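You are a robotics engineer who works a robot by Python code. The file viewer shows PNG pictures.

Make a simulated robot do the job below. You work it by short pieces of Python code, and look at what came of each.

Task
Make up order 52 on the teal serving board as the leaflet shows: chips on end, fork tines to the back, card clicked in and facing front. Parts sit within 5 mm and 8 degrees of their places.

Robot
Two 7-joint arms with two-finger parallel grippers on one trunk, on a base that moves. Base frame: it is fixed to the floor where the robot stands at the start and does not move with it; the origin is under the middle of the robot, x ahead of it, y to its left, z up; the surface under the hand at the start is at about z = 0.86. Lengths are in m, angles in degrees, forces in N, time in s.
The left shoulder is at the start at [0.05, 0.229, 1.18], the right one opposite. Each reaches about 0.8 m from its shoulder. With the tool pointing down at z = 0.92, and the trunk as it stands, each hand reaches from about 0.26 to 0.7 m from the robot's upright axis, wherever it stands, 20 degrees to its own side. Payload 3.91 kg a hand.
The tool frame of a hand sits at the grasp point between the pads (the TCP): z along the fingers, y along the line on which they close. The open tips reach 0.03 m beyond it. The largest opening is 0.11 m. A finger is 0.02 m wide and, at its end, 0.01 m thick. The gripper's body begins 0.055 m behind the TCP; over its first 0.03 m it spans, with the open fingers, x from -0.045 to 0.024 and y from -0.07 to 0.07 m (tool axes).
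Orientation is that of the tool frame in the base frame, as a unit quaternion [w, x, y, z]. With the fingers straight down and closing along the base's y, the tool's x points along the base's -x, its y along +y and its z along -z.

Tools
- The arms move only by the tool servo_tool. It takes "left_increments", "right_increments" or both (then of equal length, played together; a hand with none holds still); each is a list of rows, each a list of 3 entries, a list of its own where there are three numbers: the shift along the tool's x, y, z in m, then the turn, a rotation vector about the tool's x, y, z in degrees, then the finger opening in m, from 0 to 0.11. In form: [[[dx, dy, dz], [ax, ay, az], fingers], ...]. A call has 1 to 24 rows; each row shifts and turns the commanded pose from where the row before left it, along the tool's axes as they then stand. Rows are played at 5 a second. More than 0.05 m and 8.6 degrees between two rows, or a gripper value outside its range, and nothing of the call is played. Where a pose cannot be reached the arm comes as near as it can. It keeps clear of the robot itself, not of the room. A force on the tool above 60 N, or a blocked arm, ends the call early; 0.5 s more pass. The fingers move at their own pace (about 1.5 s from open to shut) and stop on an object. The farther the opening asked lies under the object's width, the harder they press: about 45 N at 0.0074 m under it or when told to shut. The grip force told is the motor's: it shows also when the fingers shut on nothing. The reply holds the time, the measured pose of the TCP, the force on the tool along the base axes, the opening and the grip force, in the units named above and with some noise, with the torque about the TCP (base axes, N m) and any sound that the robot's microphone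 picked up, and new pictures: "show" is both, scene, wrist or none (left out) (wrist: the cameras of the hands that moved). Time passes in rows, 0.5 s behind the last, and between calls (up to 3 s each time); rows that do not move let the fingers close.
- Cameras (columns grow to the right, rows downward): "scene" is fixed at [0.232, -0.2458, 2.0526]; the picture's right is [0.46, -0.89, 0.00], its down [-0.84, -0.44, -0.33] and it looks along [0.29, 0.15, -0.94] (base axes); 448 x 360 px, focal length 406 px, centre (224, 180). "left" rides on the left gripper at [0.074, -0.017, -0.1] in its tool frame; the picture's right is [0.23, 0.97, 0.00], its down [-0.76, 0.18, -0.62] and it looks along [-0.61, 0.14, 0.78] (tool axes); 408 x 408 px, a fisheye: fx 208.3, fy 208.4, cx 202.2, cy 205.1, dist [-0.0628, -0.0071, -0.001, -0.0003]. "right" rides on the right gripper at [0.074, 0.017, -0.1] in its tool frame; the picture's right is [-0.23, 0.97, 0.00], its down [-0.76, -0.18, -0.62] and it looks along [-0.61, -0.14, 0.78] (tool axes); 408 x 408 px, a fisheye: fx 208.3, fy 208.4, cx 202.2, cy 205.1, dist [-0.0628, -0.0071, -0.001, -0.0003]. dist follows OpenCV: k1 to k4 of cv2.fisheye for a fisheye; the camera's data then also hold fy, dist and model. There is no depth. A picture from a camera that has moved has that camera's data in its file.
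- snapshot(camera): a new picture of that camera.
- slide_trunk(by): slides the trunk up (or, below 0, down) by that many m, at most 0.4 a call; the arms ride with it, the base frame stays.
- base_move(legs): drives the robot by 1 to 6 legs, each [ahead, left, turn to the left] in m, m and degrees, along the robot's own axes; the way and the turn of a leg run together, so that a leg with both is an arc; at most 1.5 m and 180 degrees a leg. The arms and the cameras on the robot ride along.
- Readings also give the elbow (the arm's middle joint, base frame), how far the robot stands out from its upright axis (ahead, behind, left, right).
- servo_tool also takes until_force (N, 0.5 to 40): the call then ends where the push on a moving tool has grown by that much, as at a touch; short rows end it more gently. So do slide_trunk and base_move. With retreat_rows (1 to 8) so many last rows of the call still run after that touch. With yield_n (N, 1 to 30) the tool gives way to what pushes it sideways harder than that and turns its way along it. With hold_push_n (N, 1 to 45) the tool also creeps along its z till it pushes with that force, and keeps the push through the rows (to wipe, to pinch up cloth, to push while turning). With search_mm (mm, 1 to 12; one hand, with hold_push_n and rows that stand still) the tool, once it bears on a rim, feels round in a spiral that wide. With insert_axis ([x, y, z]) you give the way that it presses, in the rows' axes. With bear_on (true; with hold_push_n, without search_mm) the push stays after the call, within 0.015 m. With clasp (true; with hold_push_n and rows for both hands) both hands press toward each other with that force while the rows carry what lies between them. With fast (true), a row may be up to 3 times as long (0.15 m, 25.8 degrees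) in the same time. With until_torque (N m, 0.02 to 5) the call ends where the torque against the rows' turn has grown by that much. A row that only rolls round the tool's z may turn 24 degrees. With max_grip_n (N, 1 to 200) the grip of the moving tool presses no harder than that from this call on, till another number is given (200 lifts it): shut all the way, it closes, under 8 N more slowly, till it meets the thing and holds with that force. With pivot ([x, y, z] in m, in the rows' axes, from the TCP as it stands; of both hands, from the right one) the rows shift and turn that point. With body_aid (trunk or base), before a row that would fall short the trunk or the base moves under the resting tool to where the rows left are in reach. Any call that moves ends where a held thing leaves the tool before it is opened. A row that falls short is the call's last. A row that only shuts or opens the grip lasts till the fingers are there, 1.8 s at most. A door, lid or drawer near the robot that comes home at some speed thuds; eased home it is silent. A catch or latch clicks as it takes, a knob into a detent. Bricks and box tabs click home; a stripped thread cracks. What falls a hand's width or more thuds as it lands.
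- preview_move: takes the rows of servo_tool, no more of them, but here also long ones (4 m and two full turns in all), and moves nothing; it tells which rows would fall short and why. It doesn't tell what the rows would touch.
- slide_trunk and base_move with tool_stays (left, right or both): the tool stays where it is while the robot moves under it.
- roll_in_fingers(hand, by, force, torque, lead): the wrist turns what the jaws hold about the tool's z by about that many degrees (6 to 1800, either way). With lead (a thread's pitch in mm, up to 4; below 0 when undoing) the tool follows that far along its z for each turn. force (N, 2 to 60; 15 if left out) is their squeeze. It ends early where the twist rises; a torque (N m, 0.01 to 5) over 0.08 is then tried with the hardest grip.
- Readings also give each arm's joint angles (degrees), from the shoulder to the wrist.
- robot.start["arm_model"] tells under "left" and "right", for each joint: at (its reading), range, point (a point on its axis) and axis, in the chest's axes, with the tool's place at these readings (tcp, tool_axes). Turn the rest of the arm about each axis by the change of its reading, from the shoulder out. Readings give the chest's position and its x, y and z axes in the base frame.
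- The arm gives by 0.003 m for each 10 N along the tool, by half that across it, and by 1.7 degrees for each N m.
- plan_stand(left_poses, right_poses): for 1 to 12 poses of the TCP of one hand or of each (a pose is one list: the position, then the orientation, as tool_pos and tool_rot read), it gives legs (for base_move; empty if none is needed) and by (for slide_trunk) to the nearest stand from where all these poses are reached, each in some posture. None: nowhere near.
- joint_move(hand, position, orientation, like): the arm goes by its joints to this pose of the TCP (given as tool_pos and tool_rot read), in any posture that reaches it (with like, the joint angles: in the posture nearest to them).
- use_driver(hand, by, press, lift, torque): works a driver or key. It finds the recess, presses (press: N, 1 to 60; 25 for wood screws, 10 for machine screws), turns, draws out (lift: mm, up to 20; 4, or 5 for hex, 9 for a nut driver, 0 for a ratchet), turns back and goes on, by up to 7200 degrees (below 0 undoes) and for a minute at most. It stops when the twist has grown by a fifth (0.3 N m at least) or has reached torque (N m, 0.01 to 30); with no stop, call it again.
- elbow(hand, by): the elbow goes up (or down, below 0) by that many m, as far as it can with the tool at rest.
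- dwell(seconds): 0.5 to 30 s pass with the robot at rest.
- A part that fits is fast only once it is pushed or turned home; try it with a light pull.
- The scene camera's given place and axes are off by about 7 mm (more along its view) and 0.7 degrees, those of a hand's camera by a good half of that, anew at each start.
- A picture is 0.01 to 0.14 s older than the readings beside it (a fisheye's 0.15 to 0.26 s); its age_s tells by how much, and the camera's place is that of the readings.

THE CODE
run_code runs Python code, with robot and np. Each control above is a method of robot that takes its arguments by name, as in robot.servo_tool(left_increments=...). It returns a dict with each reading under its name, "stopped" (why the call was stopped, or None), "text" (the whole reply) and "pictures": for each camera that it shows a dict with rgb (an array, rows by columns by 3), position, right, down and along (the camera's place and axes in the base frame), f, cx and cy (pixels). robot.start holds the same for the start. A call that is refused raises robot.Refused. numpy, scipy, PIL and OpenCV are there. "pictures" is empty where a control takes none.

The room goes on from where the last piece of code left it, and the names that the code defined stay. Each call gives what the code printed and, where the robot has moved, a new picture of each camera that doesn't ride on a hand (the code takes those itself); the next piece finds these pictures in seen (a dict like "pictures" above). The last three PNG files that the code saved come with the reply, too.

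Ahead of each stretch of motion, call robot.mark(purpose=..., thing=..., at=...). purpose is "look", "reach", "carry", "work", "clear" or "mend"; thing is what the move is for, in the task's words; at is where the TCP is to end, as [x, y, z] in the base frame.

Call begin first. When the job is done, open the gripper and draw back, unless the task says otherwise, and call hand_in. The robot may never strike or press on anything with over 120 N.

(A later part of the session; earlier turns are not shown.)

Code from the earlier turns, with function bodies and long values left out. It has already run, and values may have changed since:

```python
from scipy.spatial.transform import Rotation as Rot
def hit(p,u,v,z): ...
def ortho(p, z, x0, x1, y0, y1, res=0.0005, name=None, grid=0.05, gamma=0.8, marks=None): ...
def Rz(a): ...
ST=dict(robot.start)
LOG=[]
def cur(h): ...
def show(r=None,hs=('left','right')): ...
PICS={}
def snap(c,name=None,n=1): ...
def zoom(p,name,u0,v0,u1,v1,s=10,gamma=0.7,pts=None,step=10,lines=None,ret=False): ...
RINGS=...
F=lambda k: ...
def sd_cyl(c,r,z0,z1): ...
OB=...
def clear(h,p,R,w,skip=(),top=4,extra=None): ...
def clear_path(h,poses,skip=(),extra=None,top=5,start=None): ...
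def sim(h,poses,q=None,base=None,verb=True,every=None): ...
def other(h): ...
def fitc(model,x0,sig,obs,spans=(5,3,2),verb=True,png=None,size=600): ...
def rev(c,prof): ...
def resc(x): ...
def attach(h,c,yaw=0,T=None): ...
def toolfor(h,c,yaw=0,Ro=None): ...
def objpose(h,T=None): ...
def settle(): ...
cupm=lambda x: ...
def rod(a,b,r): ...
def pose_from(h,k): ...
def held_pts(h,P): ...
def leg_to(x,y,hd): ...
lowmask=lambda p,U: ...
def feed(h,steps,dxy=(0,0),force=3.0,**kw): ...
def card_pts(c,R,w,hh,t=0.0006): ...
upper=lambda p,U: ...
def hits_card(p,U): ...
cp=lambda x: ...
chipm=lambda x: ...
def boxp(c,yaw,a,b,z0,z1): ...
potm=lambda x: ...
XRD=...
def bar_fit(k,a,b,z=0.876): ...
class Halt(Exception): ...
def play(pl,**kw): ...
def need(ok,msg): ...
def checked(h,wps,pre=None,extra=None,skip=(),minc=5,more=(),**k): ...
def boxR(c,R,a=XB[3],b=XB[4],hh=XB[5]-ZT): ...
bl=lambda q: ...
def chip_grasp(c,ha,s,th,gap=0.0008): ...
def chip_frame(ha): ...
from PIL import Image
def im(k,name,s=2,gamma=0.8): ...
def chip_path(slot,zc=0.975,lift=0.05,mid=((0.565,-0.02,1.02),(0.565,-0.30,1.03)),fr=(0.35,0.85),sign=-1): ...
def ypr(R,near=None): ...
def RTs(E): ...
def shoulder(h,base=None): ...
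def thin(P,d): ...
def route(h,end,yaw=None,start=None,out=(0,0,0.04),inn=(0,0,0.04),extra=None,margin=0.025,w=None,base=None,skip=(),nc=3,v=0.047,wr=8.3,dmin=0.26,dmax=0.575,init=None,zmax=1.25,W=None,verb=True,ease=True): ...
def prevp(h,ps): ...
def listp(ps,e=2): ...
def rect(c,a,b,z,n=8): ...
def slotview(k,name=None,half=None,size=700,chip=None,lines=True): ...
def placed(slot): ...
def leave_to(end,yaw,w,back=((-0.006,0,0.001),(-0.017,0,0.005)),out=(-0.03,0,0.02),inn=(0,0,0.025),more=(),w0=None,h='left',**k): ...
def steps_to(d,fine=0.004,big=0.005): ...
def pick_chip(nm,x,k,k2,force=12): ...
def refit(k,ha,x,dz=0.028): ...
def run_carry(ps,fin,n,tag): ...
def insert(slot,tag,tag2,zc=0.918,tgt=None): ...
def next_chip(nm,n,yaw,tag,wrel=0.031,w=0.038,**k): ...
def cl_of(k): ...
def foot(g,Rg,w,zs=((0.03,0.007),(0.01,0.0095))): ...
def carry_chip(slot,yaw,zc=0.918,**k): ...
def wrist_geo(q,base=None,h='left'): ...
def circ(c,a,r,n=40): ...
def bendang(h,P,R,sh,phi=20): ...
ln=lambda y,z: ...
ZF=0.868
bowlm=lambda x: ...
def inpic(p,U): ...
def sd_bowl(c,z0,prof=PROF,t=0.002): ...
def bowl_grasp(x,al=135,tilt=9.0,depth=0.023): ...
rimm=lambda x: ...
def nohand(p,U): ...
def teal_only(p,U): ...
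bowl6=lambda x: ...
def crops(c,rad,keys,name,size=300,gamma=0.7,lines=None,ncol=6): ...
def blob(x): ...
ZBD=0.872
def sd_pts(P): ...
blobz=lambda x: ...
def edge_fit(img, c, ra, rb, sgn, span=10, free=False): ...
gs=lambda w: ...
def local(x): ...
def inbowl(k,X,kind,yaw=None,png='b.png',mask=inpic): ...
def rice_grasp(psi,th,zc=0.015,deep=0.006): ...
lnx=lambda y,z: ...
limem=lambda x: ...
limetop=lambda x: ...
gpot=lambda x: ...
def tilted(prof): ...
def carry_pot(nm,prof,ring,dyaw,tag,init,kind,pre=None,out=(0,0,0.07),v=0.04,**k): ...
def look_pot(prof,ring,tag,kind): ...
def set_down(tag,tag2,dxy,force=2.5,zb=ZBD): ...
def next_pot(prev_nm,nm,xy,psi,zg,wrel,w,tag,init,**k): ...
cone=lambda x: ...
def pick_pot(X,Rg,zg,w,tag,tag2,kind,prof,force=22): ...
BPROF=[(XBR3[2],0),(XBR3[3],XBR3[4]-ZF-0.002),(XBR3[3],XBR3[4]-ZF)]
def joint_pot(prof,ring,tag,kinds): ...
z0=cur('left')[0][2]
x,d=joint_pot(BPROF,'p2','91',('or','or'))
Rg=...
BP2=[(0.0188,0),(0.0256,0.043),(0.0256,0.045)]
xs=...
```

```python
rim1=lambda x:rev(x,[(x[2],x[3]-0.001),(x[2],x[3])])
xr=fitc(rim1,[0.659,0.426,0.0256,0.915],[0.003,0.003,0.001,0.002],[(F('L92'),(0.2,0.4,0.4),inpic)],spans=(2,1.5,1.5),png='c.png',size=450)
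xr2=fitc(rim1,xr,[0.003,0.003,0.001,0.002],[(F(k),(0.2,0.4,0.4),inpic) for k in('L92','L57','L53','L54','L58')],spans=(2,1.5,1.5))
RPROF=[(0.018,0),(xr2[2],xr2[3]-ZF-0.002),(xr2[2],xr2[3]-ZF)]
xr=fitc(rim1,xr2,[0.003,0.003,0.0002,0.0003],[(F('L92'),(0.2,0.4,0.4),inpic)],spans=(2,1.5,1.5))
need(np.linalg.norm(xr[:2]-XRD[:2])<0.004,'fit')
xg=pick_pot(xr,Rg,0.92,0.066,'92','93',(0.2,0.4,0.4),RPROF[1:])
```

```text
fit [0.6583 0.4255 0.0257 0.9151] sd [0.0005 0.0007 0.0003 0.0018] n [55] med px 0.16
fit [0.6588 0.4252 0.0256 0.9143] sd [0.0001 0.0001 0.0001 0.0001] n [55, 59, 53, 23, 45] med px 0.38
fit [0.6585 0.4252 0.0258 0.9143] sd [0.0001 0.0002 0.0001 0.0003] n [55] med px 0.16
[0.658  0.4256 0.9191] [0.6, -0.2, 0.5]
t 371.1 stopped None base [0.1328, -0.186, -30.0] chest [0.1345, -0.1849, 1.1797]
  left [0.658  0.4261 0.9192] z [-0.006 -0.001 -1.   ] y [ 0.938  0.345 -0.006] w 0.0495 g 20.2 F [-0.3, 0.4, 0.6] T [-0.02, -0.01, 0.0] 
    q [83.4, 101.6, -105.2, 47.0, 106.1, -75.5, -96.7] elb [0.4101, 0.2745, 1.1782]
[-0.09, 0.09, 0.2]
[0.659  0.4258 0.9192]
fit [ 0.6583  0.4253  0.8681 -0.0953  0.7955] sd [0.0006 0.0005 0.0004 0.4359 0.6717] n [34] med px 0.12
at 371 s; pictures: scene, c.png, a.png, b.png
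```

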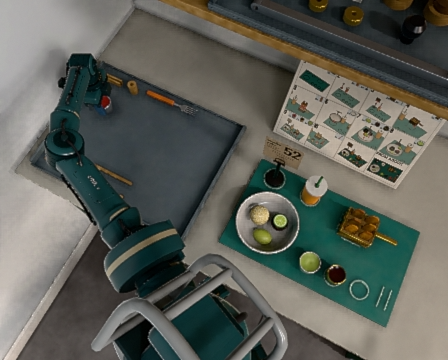

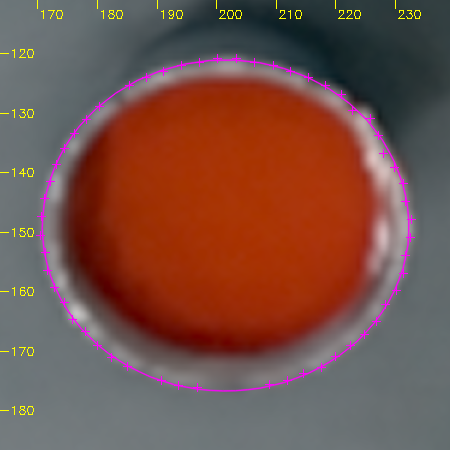

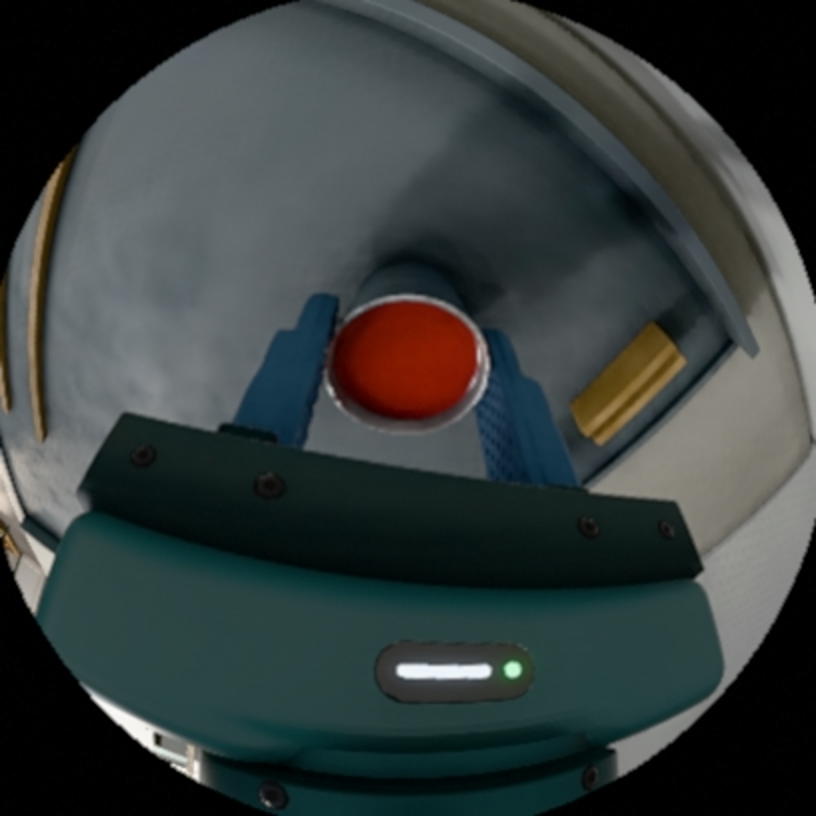

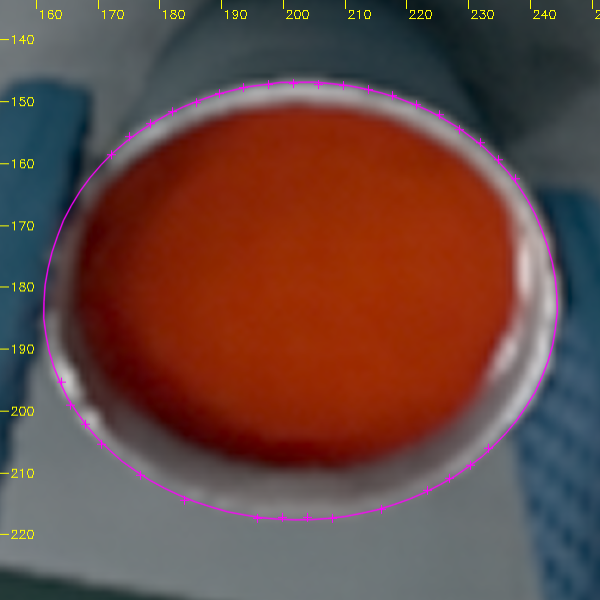

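```python
attach('left',(0.6589,0.4254,ZF),0); OB.pop('red',None); p0,R0=cur('left'); RPROF[0]=(0.0188,0)
PT=np.vstack([rev([0,0],RPROF)[::3],[[0,0,0]]]); R_=np.array(RINGS['p3'][:2]); dyaw=-20
end=toolfor('left',(*R_,ZBD+0.018),dyaw); fin=toolfor('left',(*R_,ZBD),dyaw); other('left'); print(clear('left',*fin,0.064),np.linalg.norm(fin[0]-0.19*fin[1][:,2]-shoulder('left')))
pre=[(p0+[0,0,0.008],R0,0.0),(p0+[-0.002,-0.004,0.028],R0,0.0),(p0+[-0.007,-0.022,0.05],R0,0.0),(p0+[-0.012,-0.04,0.062],R0,0.0)]
ps=route('left',end,yaw=dyaw,extra=held_pts('left',PT),out=(-0.005,-0.03,0.008),inn=(0,0,0.05),margin=0.025,v=0.0492,level=True,init=np.array([[0.61,0.15,1.0],[0.57,-0.08,1.01],[0.52,-0.35,1.02]]),start=pre[-1][:2]); listp(ps,3); sim('left',pre+ps)
need(prevp('left',pre+ps+[(*fin,0.0)]),'reach'); cl=clear_path('left',ps,start=pre[-1][:2],extra=held_pts('left',PT),top=4); print(cl); need(cl[0][0]>10,'clear')
allp=pre+ps; print(len(allp))
robot.mark(purpose='carry',thing='red pot',at=[float(x) for x in fin[0]])
if len(allp)>24: k=max(4,len(allp)-24); play({'left':allp[:k]}); print(ST['left_width'],ST['left_wrist_force']); need(ST['left_width']>0.047,'slip'); r=play({'left':allp[k:]})
else: r=play({'left':allp})
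settle(); show(r,('left',)); print(ST['left_mean force'])
snap('left','L94',4); snap('right','R94',4); im('L94','a.png'); c,x=look_pot(RPROF,'p3','94',(0.6,0.1,0.3))
```

```text
[(23.0, 'f:board'), (35.0, 'f:counter'), (49.0, 'f:brass'), (64.9, 'b:brass')] 0.5593565591470371
23 rows [(20.0, 'x:board', 22), (22.3, 'x:brass', 20), (32.0, 'x:counter', 22), (38.8, 'x:bowl', 11), (40.3, 'f:brass', 21), (40.8, 'b:card', 11), (41.1, 'f:board', 22)]
0 [0.644 0.369 0.984] [-70.  -0.  -0.] 0.0
3 [0.626 0.244 0.997] [-72.  -0.  -0.] 0.0
6 [0.605 0.102 1.005] [-75.  -0.  -0.] 0.0
9 [ 0.583 -0.04   1.011] [-78.  -0.  -0.] 0.0
12 [ 0.564 -0.182  1.027] [-81.  -0.  -0.] 0.0
15 [ 0.546 -0.324  1.043] [-84.  -0.  -0.] 0.0
18 [ 0.516 -0.462  1.022] [-88.  -0.  -0.] 0.0
21 [ 0.494 -0.527  0.951] [-90.  -0.  -0.] 0.0
22 [ 0.494 -0.528  0.941] [-90.  -0.  -0.] 0.0
left err 0.0000 margin 12 dmax 0.575 q [ 87. -11. -95.  56.  90. -84.   7.] elbow [ 0.51 -0.23  1.16]
every row is in reach
[(20.0, 'x:board', 22), (22.3, 'x:brass', 20), (32.0, 'x:counter', 22), (38.8, 'x:bowl', 11)]
27
0.0495 [-0.1, -1.0, -0.4]
t 377.9 stopped None base [0.1328, -0.186, -30.0] chest [0.1349, -0.1854, 1.1766]
  left [ 0.4914 -0.527   0.9433] z [ 0.  0. -1.] y [1. 0. 0.] w 0.0493 g 19.8 F [-0.8, -0.1, -0.9] T [-0.01, 0.03, -0.01] 
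    q [83.4, -10.4, -88.8, 57.8, 83.3, -88.4, 8.2] elb [0.5116, -0.2295, 1.1456]
   left joints allow a turn about the tool's z of [180.0, -160.0]
[-0.1, 0.07, -0.5]
fit [ 0.4911 -0.529   0.8911 -1.1062  1.0975] sd [0.0006 0.0014 0.0009 1.577  1.0983] n [22] med px 0.44
kin [ 0.4917 -0.5267  0.8925] to ring [ 0.0023 -0.0014] fit to ring [0.0028 0.0009]
at 378 s; pictures: scene, a.png, b.png
```

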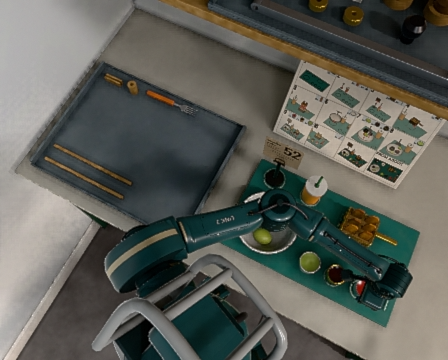

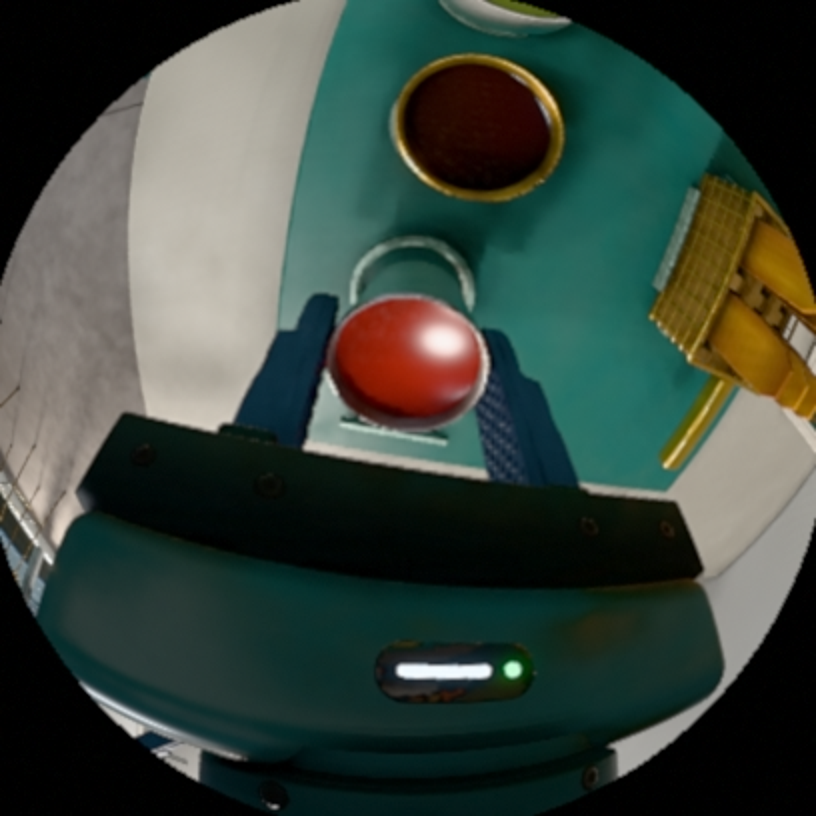

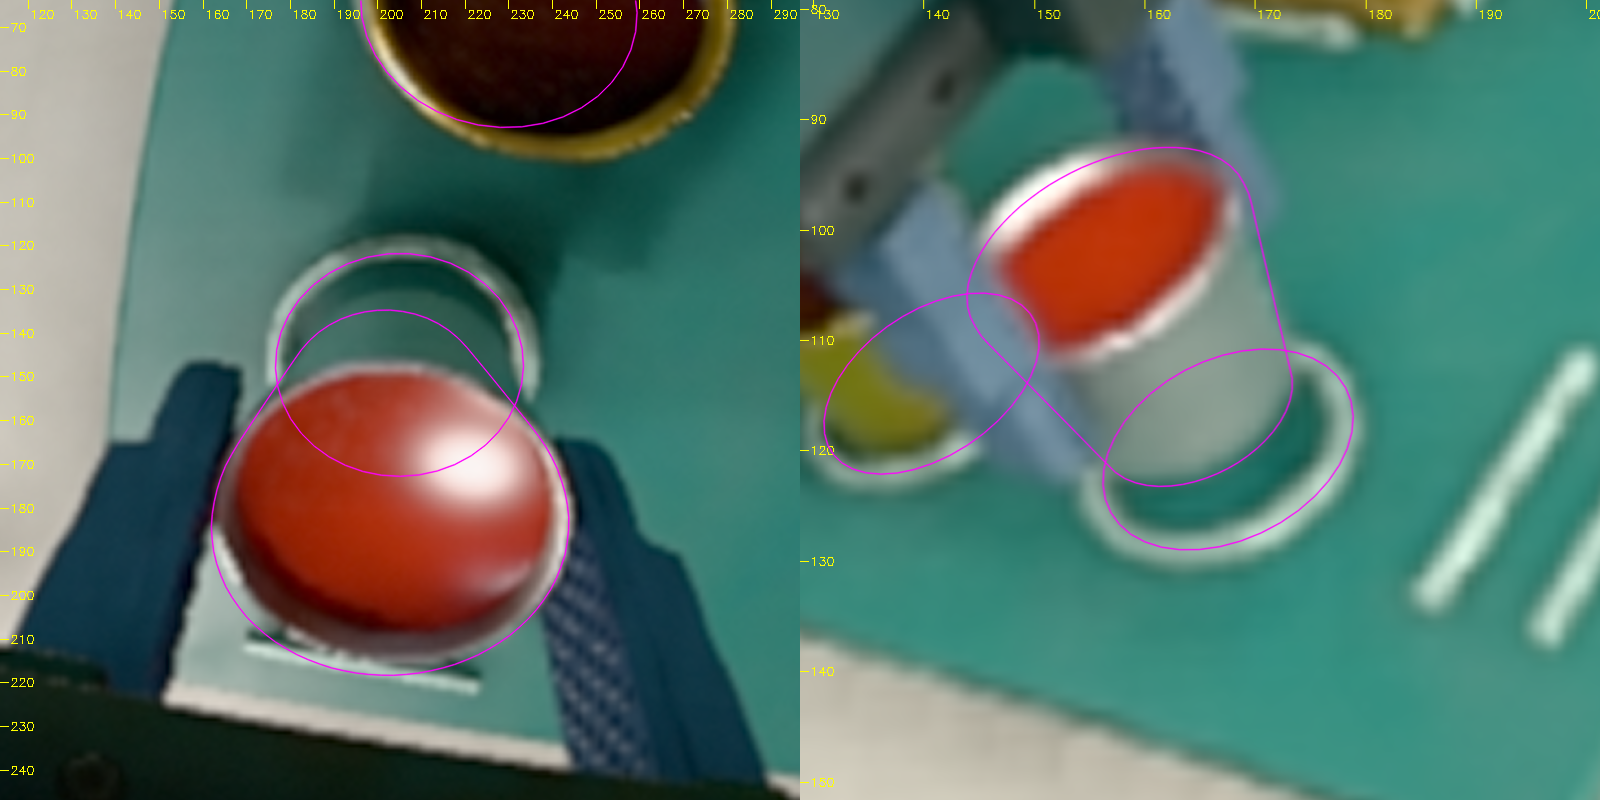

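```python
set_down('94','95',(0.0027,-0.0006),zb=0.871); c,x=look_pot(RPROF,'p3','95',(0.6,0.1,0.3))
ortho(F('L69'),0.877,0.74,0.81,0.13,0.36,0.00015,'a.png',grid=0.01,gamma=0.6)
crops((0.775,0.27,0.875),0.10,[k for k in PICS if k[0] in'LR'],'c.png')
```

```text
t 379.6 stopped stopped in row 5 (left hand): the force on the tool changed by as much as was asked; the commanded pose now lies on the row's line, as far along as the tool got base [0.1328, -0.186, -30.0] chest [0.1348, -0.1853, 1.1766]
  left [ 0.4918 -0.5266  0.9262] z [-0.003  0.    -1.   ] y [ 1.     0.    -0.003] w 0.0493 g 19.7 F [0.1, -0.3, -0.4] T [0.0, 0.07, -0.01] 
    q [81.7, -10.8, -89.6, 56.4, 82.1, -87.0, 7.2] elb [0.513, -0.2259, 1.1374]
sank 0.01743207980486694
fit [ 0.4933 -0.5294  0.8721  0.5974 -0.7454] sd [0.0005 0.001  0.0007 1.2089 0.8578] n [27] med px 0.31
kin [ 0.4922 -0.5282  0.8748] to ring [0.0017 0.0001] fit to ring [0.0007 0.0014]
at 380 s; pictures: scene, b.png, a.png, c.png
```

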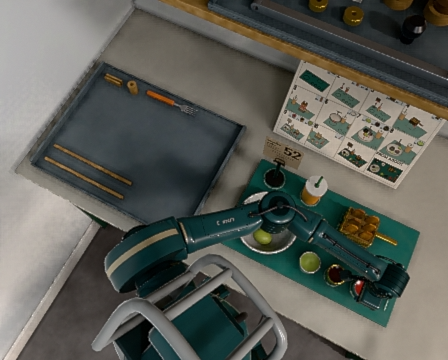

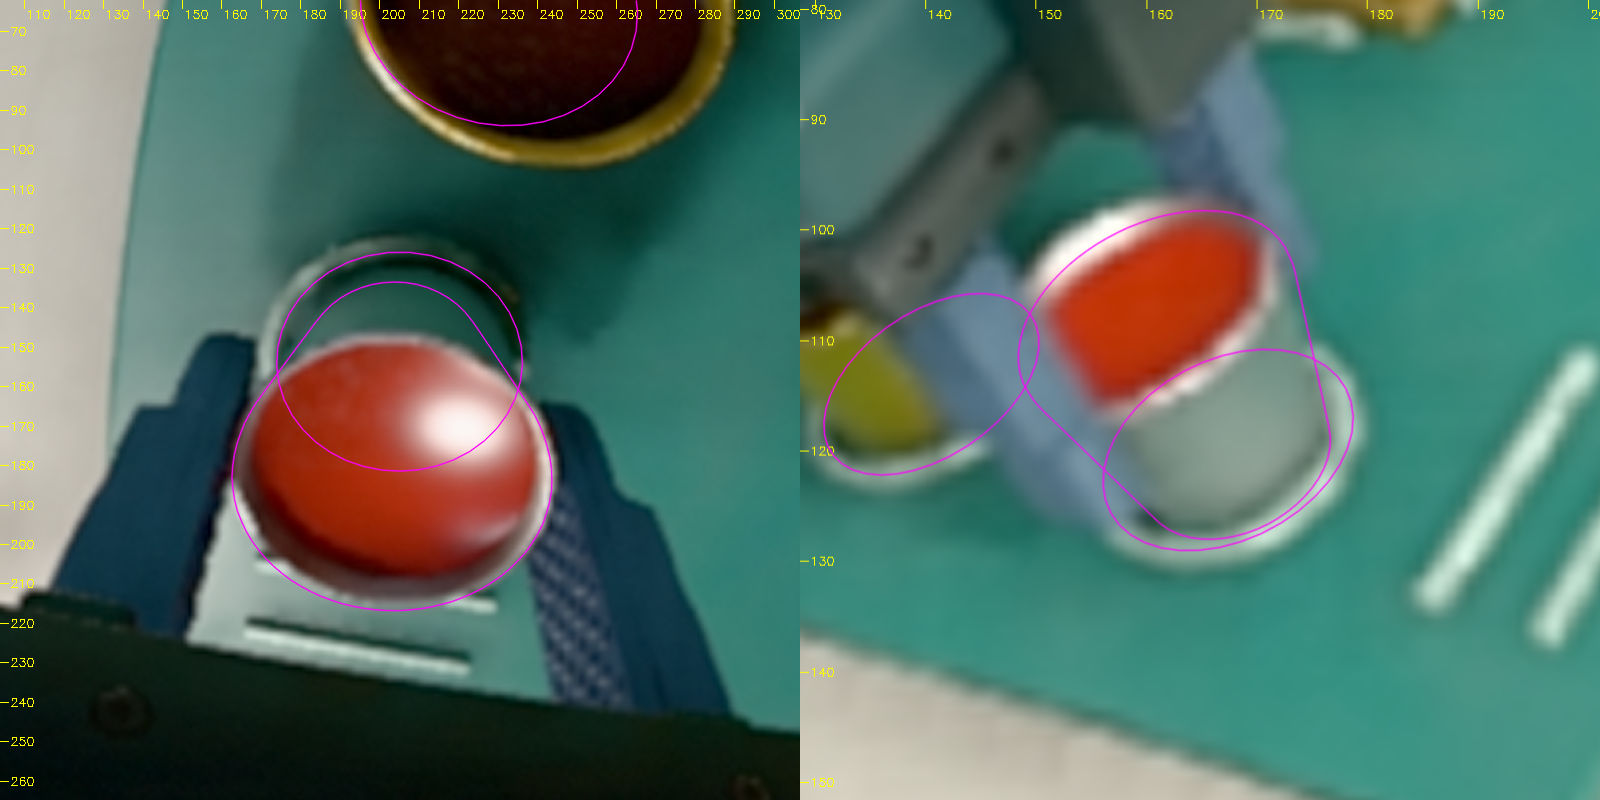

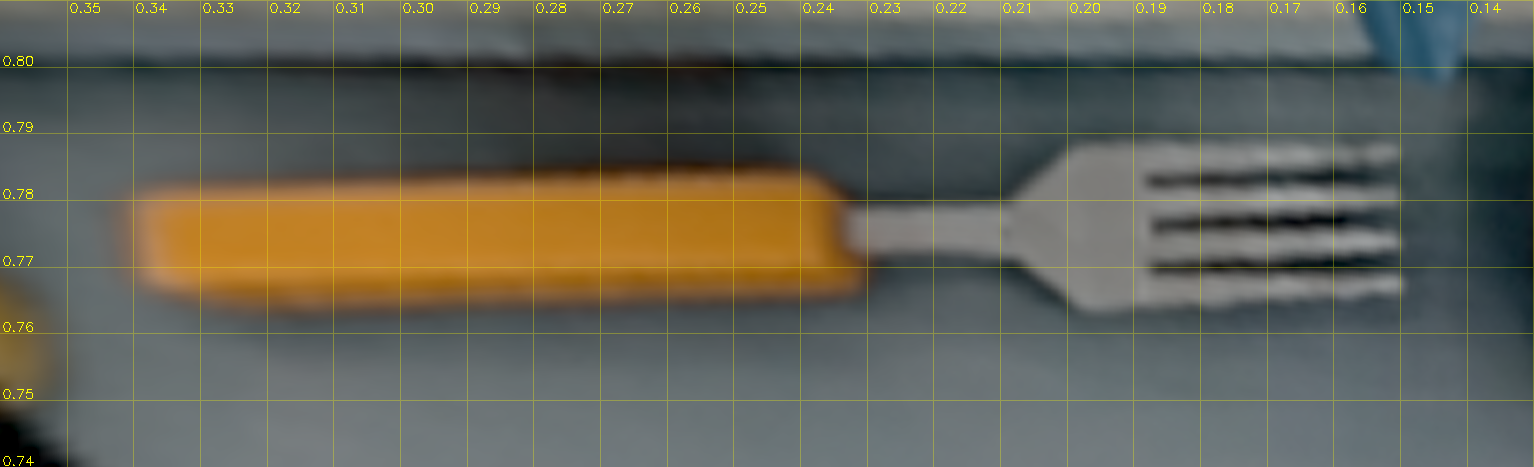

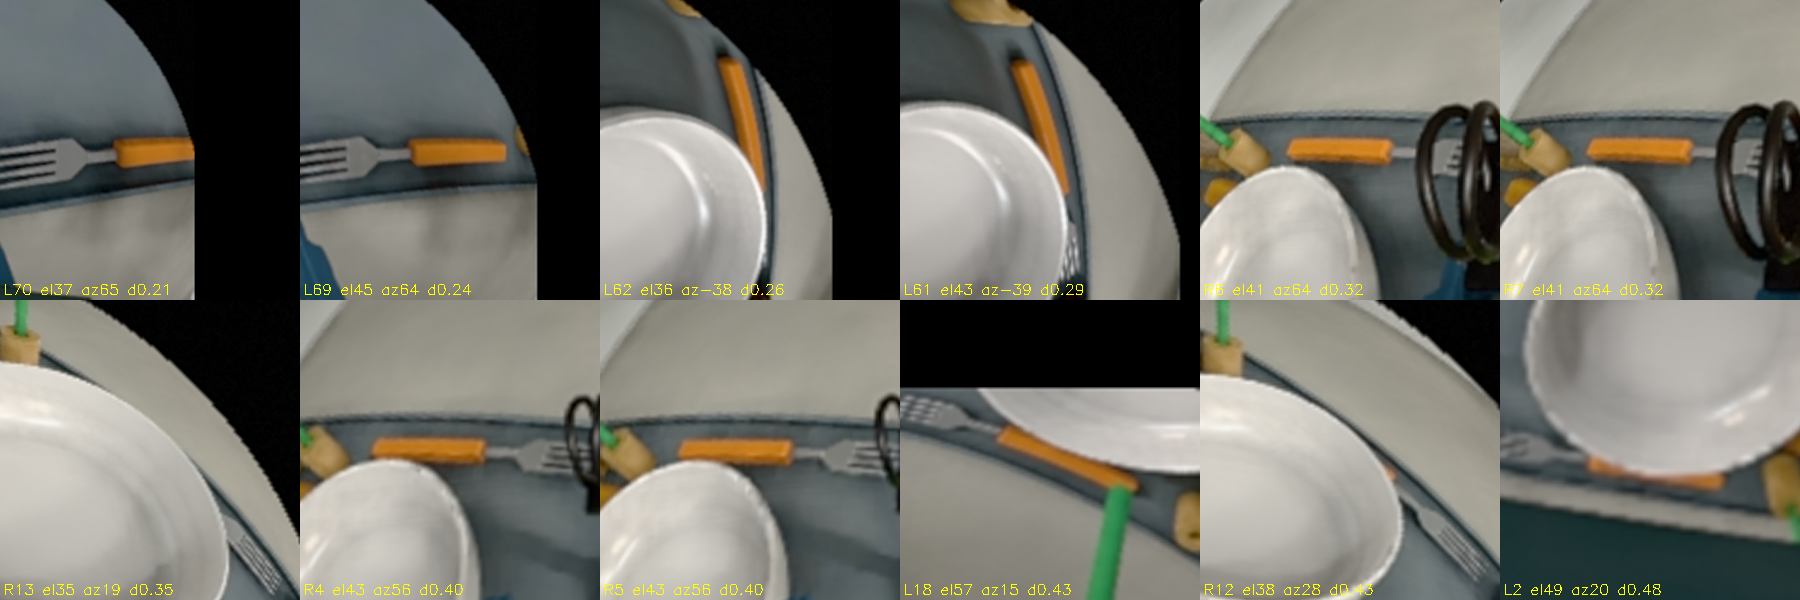

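```python
sauce=lambda x:rev(x,[(x[2],x[3]-0.0002),(x[2],x[3])])
s0=fitc(sauce,[0.6588,0.4252,0.0228,0.91],[0.003,0.003,0.002,0.003],[(F(k),'red',inpic) for k in('L92','L57','L53','L87')],spans=(2,1.5,1.5))
for t in('94','95'):
    c,Q=objpose('left',F('L'+t)['T']); print(t,c,F('L'+t)['T'][0])
    x=fitc(rim1,[c[0],c[1],0.0256,c[2]+0.0463],[0.003,0.003,0.0003,0.003],[(F('L'+t),(0.2,0.4,0.4),inpic),(F('R'+t),(0.2,0.4,0.4),inpic)],spans=(2,1.5,1.5),png='c.png',size=500)
for t in('91',):
    c,Q=objpose('left',F('L'+t)['T']); print(t,c,F('L'+t)['T'][0])
    x=fitc(rim1,[c[0],c[1],0.0256,0.919],[0.003,0.003,0.0003,0.003],[(F('L'+t),(1,0.3,-0.5),inpic),(F('R'+t),(1,0.3,-0.5),inpic)],spans=(2,1.5,1.5))
zoom(F('L95'),'a.png',160,112,250,172,16,0.45,step=10)
a=zoom(F('R95'),None,148,100,184,136,22,0.9,step=10,ret=True); b=zoom(F('R92'),None,121,94,157,130,22,0.9,step=10,ret=True); Image.fromarray(np.hstack([a,b])).save('b.png')
print([ (l['time_s'],l['left_wrist_force'],l['left_ft_torque']) for l in LOG[-3:]])
```

```text
fit [0.6586 0.4251 0.0226 0.9089] sd [0.0001 0.0001 0.0001 0.0002] n [60, 40, 53, 32] med px 0.37
94 [ 0.4917 -0.5267  0.8925] [ 0.4917 -0.5262  0.9436]
fit [ 0.4905 -0.5271  0.0264  0.9384] sd [0.0003 0.0002 0.0001 0.0003] n [28, 43] med px 0.30
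95 [ 0.4922 -0.5282  0.8748] [ 0.4923 -0.5278  0.926 ]
fit [ 0.4927 -0.5276  0.0258  0.9208] sd [0.0002 0.0002 0.0001 0.0003] n [28, 43] med px 0.32
91 [ 0.4955 -0.4498  0.8708] [ 0.4954 -0.4491  0.922 ]
fit [ 0.4952 -0.4487  0.0258  0.9181] sd [0.0002 0.0002 0.0001 0.0002] n [37, 51] med px 0.27
[(377.4, [-0.2, 0.0, -0.5], [-0.02, 0.0, 0.0]), (377.9, [-0.8, -0.1, -0.9], [-0.01, 0.03, -0.01]), (379.6, [0.1, -0.3, -0.4], [0.0, 0.07, -0.01])]
at 380 s; pictures: c.png, a.png, b.png
```

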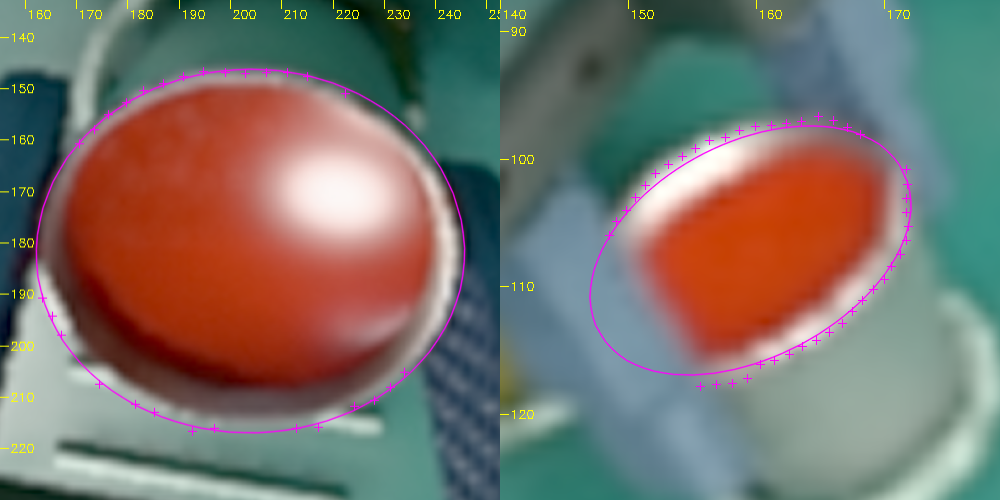

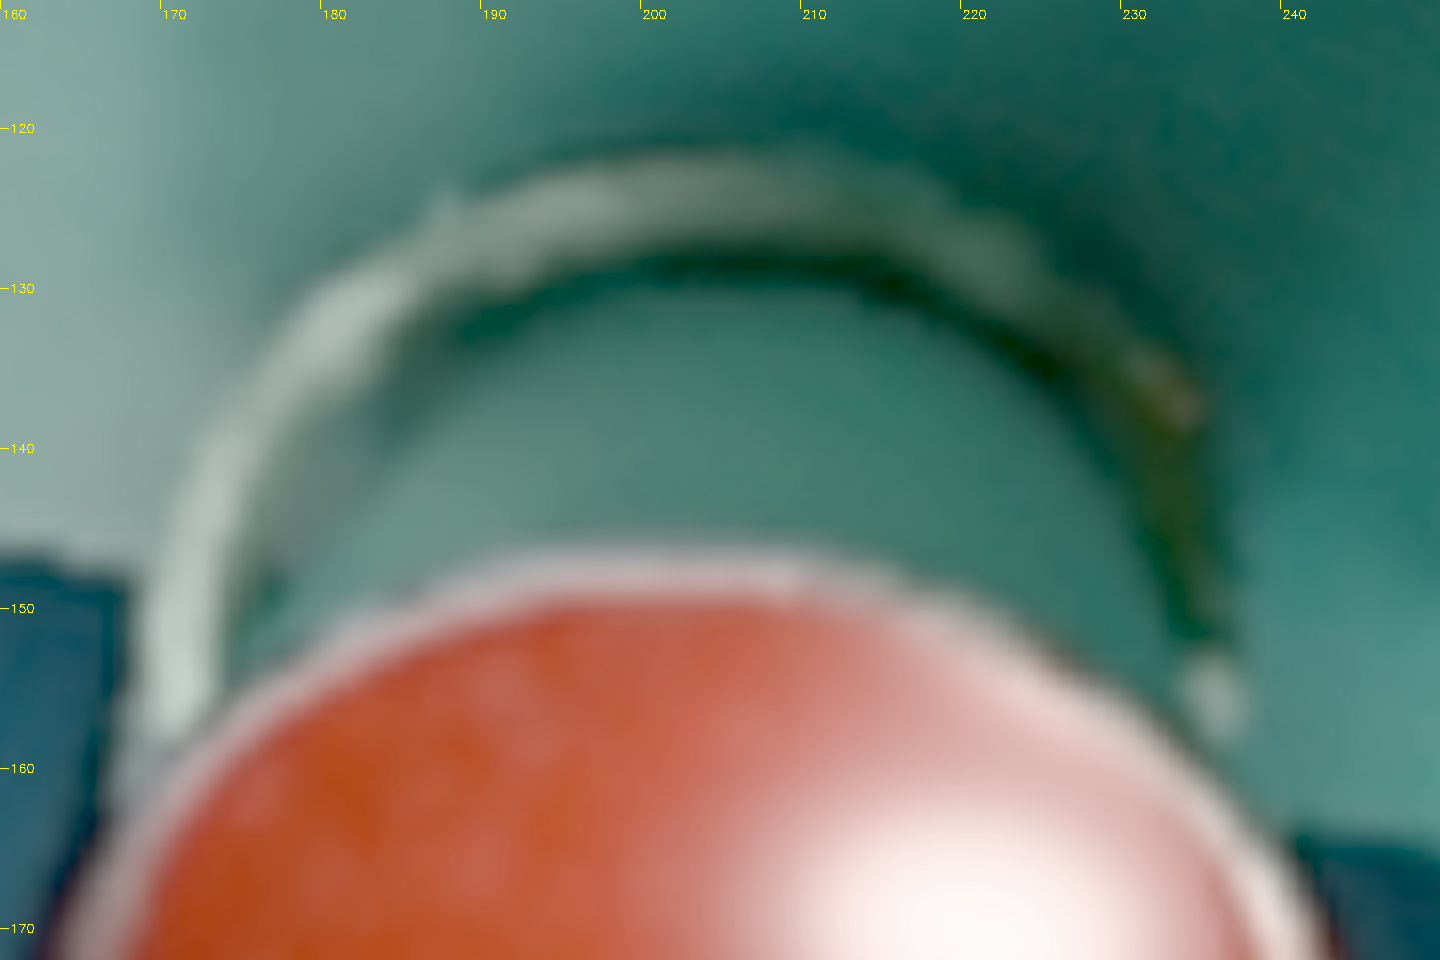

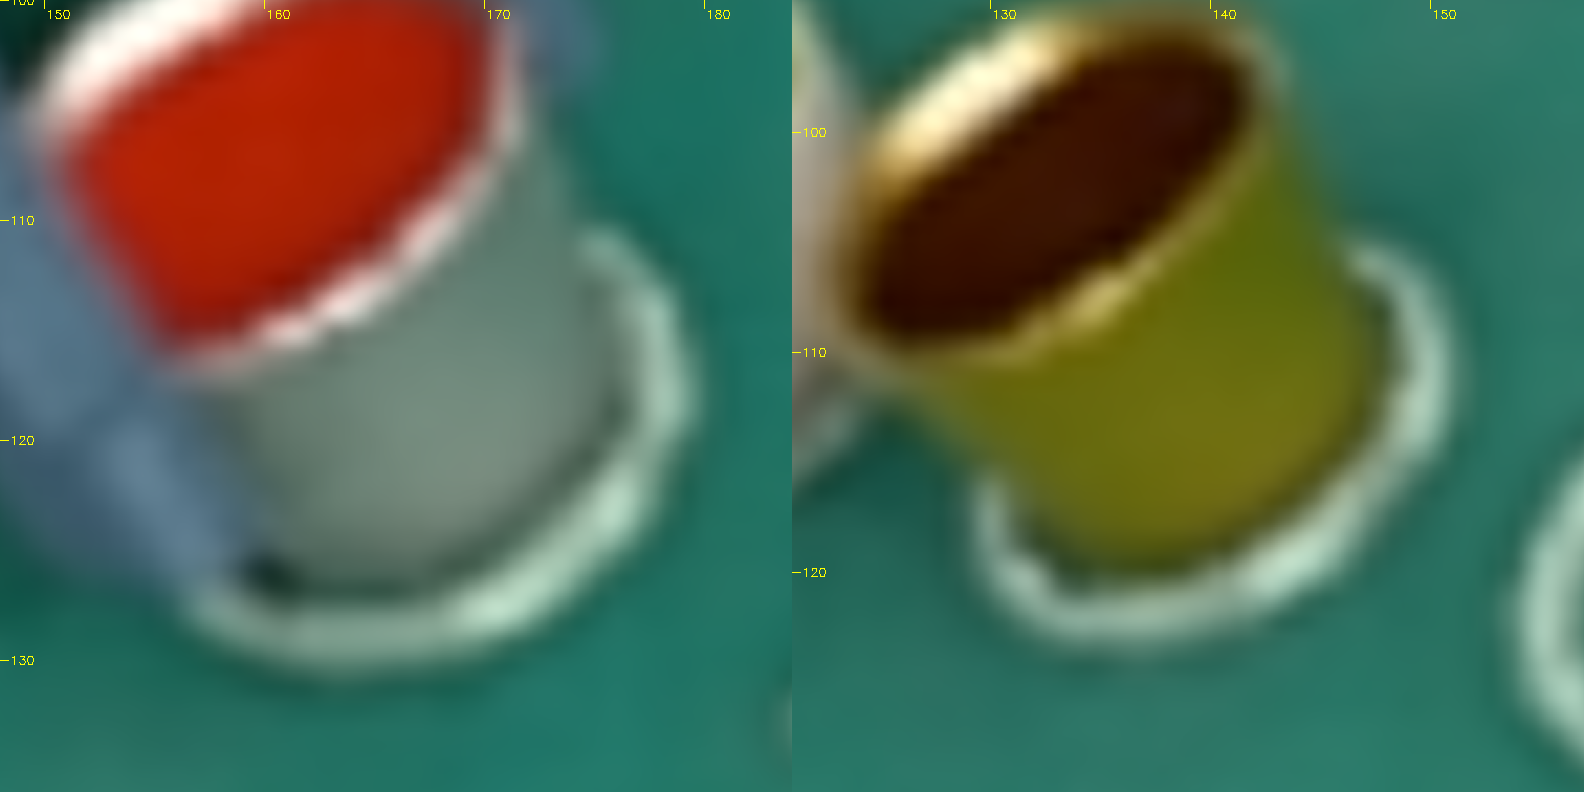

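```python
pose_from('left','L95'); z0=cur('left')[0][2]
r=feed('left',[1,1,1,1,0.8],dxy=(0.0008,0.0002),force=3.5); show(r,('left',)); print('sank',z0-cur('left')[0][2])
snap('left','L96',4); snap('right','R96',4); pose_from('left','L96'); c,Q=objpose('left'); print(c)
x=fitc(rim1,[c[0],c[1],0.0256,c[2]+0.0463],[0.003,0.003,0.0003,0.003],[(F('L96'),(0.2,0.4,0.4),inpic),(F('R96'),(0.2,0.4,0.4),inpic)],spans=(2,1.5,1.5))
zoom(F('L96'),'a.png',160,112,250,172,12,0.45,step=10)
a=zoom(F('R96'),None,148,100,184,136,18,0.9,step=10,ret=True); b=zoom(F('R95'),None,148,100,184,136,18,0.9,step=10,ret=True); Image.fromarray(np.hstack([a,b])).save('b.png')
```

```text
t 380.7 stopped stopped in row 3 (left hand): the force on the tool changed by as much as was asked; the commanded pose now lies on the row's line, as far along as the tool got base [0.1328, -0.186, -30.0] chest [0.1346, -0.1853, 1.1766]
  left [ 0.4923 -0.5263  0.9264] z [-0.007  0.001 -1.   ] y [ 1.    -0.003 -0.007] w 0.0493 g 19.8 F [-2.6, 0.6, -0.1] T [0.0, 0.1, 0.0] 
    q [81.6, -10.7, -89.3, 56.1, 82.3, -87.2, 6.8] elb [0.5116, -0.226, 1.1361]
   left joints allow a turn about the tool's z of [170.0, -170.0]
   stopped in row 3 (left hand) the force on the tool changed by as much as was asked; the commanded pose now lies on the row's line, as far along as the tool got
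sank -0.00038242205673344465
[ 0.4932 -0.5275  0.8753]
fit [ 0.4938 -0.5273  0.0257  0.9208] sd [0.0002 0.0002 0.0001 0.0003] n [27, 39] med px 0.33
at 381 s; pictures: scene, a.png, b.png
```

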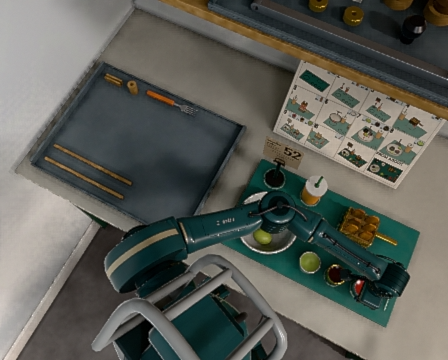

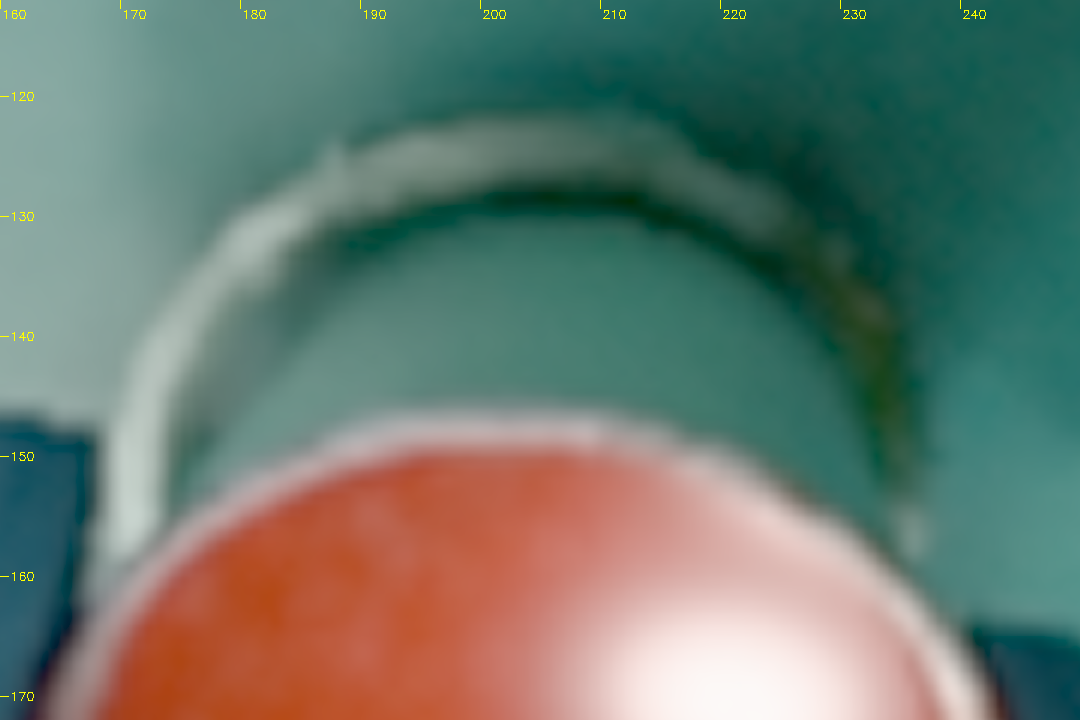

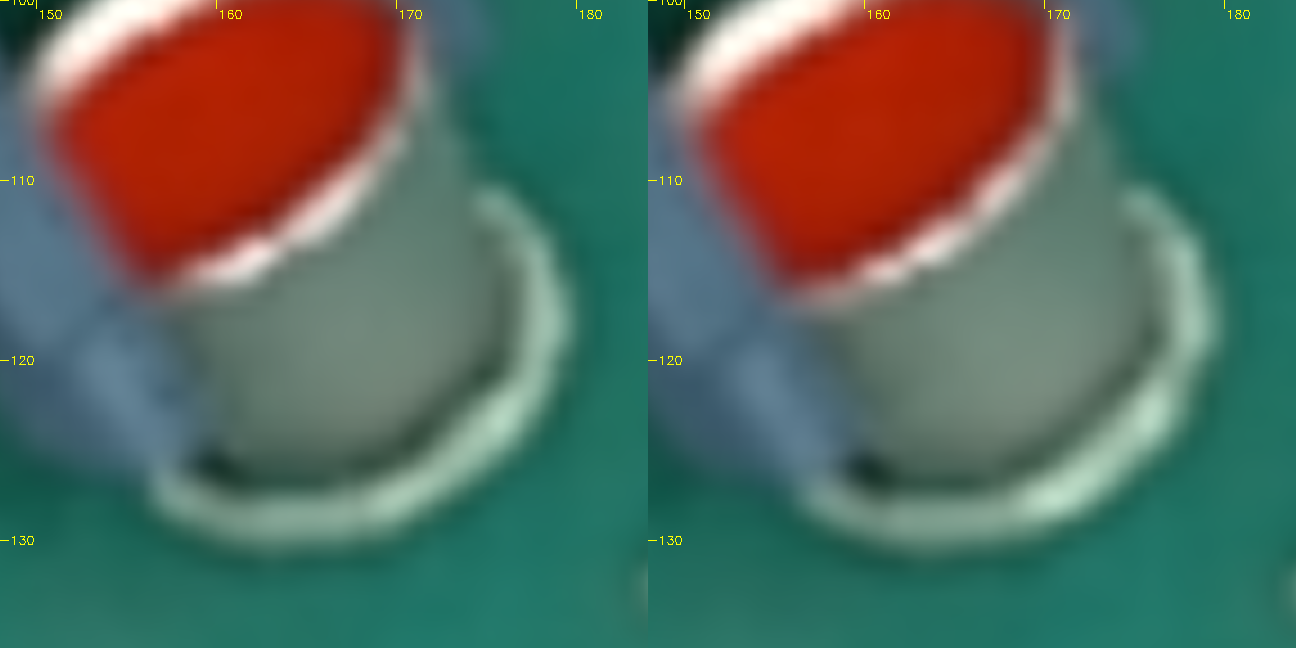

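```python
z0=cur('left')[0][2]
r=feed('left',[0,0.8,1,1,1,0.8],dxy=(-0.0019,0.0),force=4.0); show(r,('left',)); print('sank',z0-cur('left')[0][2])
snap('left','L97',4); snap('right','R97',4); pose_from('left','L97'); c,Q=objpose('left'); print(c)
x=fitc(rim1,[c[0],c[1],0.0256,c[2]+0.0463],[0.003,0.003,0.0003,0.003],[(F('L97'),(0.2,0.4,0.4),inpic),(F('R97'),(0.2,0.4,0.4),inpic)],spans=(2,1.5,1.5))
zoom(F('L97'),'a.png',160,112,250,172,12,0.45,step=10)
a=zoom(F('R97'),None,148,100,184,136,18,0.9,step=10,ret=True); b=zoom(F('R96'),None,148,100,184,136,18,0.9,step=10,ret=True); Image.fromarray(np.hstack([a,b])).save('b.png')
```

```text
t 382.3 stopped stopped in row 5 (left hand): the force on the tool changed by as much as was asked; the commanded pose now lies on the row's line, as far along as the tool got base [0.1328, -0.186, -30.0] chest [0.1348, -0.1853, 1.1766]
  left [ 0.493  -0.5277  0.9266] z [-0.006 -0.    -1.   ] y [ 1.     0.003 -0.006] w 0.0493 g 19.3 F [0.8, -0.5, -0.5] T [-0.02, 0.03, 0.02] 
    q [81.5, -10.8, -89.4, 56.2, 82.1, -87.1, 7.1] elb [0.5106, -0.2274, 1.1337]
   left joints allow a turn about the tool's z of [180.0, -170.0]
   stopped in row 5 (left hand) the force on the tool changed by as much as was asked; the commanded pose now lies on the row's line, as far along as the tool got
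sank -0.00016141057766871914
[ 0.4935 -0.5284  0.8752]
fit [ 0.4938 -0.5281  0.0256  0.9206] sd [0.0002 0.0002 0.0001 0.0003] n [31, 44] med px 0.29
at 382 s; pictures: scene, a.png, b.png
```

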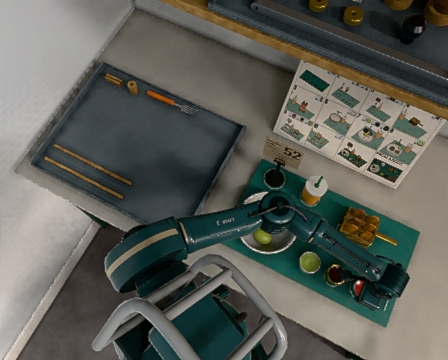

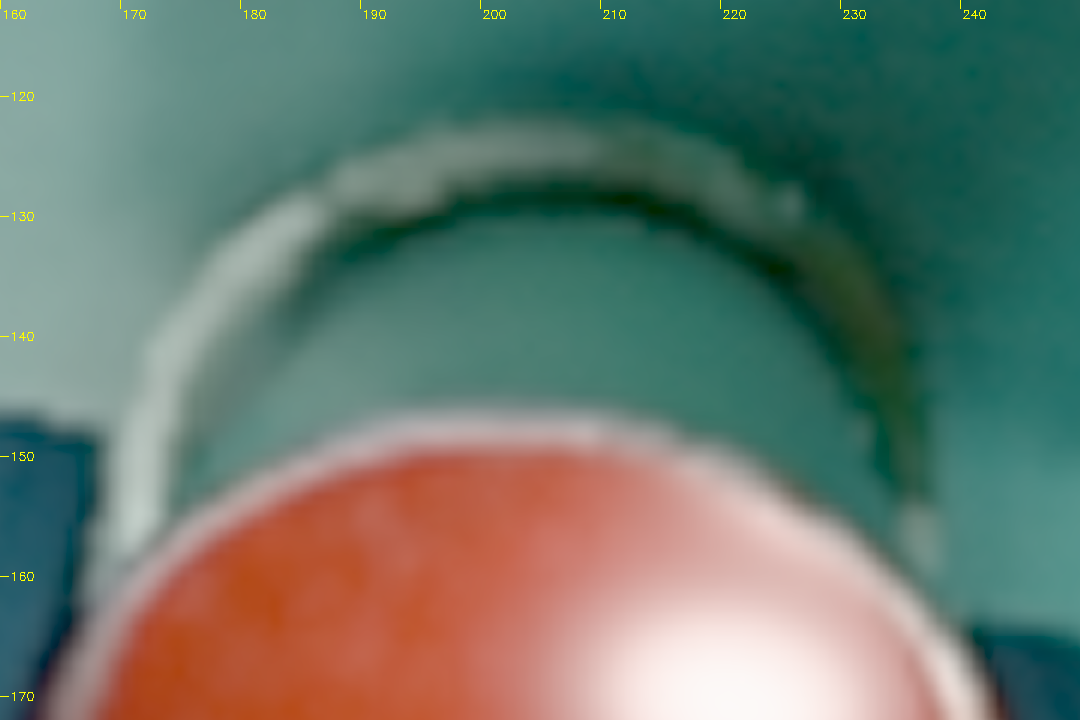

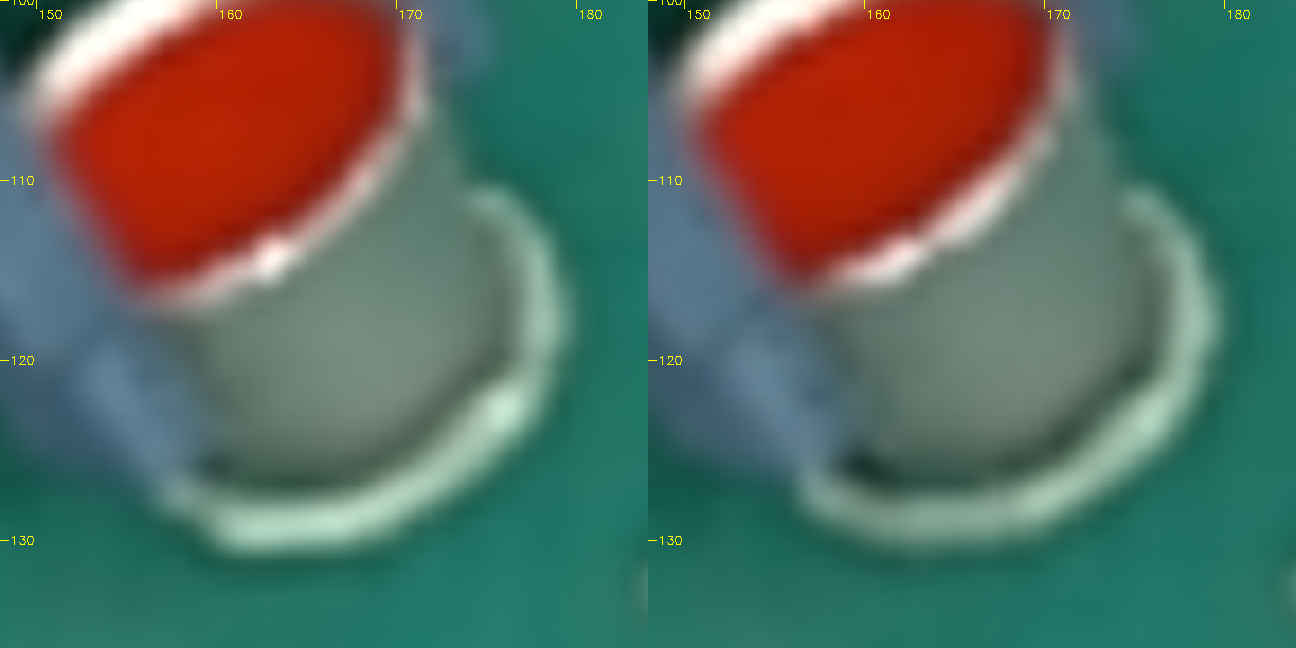

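```python
bs=[]
for l in LOG:
    b=l.get('robot x, y, heading')
    if b and (not bs or np.abs(np.array(b)-bs[-1]).max()>0.5 or np.abs(np.array(b[:2])-bs[-1][:2]).max()>0.02): bs.append(np.array(b))
print(np.round(bs,3)); print({k:v for k,v in ST.items() if 'stand' in k or 'out' in k or 'ahead' in k})
p=F('R61'); print('counter right edge',hit(p,326,50,0.86),hit(p,300,200,0.86),hit(p,290,235,0.86),'front',hit(p,235,238,0.86))
print('green foot',hit(p,350,215,0.0),hit(p,346,260,0.0),'stool',hit(p,330,180,0.45),hit(p,330,180,0.2))
def handle(x):
    cx,cy,yaw,a,b,t=x; P=[]
    for sx in(-1,1):
        for sy in(-1,1):
            for z in(0,1):
                for e in((0.002,0,0.002),(0,0.002,0.002),(0.002,0.002,0)): P.append([sx*(a-e[0]),sy*(b-e[1]),z*t+(1-2*z)*e[2]])
    return np.array(P)@Rz(yaw).T+[cx,cy,ZF]
XF_=fitc(handle,[0.7743,0.284,-88.6,0.052,0.0085,0.011],[0.003,0.003,2,0.003,0.002,0.003],[(F(k),'or',inpic) for k in('L69','L70','L61','R6','S92','R4')],spans=(3,2,2),png='a.png',size=320)
im('R61','b.png',2)
```

```text
[[  0.004   0.002  -0.3  ]
 [  0.132  -0.028  -0.1  ]
 [  0.138  -0.087 -29.6  ]
 [  0.138  -0.184 -30.1  ]
 [  0.136  -0.09  -30.3  ]
 [  0.133  -0.186 -30.   ]]
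{'stands out': [0.542, 0.295, 0.295, 0.596], "right joints allow a turn about the tool's z of": [240.0, -100.0], "left joints allow a turn about the tool's z of": [180.0, -170.0]}
counter right edge [ 1.0421 -0.8205  0.86  ] [ 0.4403 -0.8249  0.86  ] [ 0.378 -0.83   0.86 ] front [ 0.3368 -0.7488  0.86  ]
green foot [ 0.8435 -1.337   0.    ] [ 0.5623 -1.4119  0.    ] stool [ 0.742  -0.9888  0.45  ] [ 0.8879 -1.0611  0.2   ]
fit [  0.7748   0.2847 -88.4171   0.0492   0.0066   0.0135] sd [0.0001 0.0003 0.1489 0.0003 0.0001 0.0004] n [57, 46, 48, 56, 60, 50] med px 0.16
at 382 s; pictures: a.png, b.png
```

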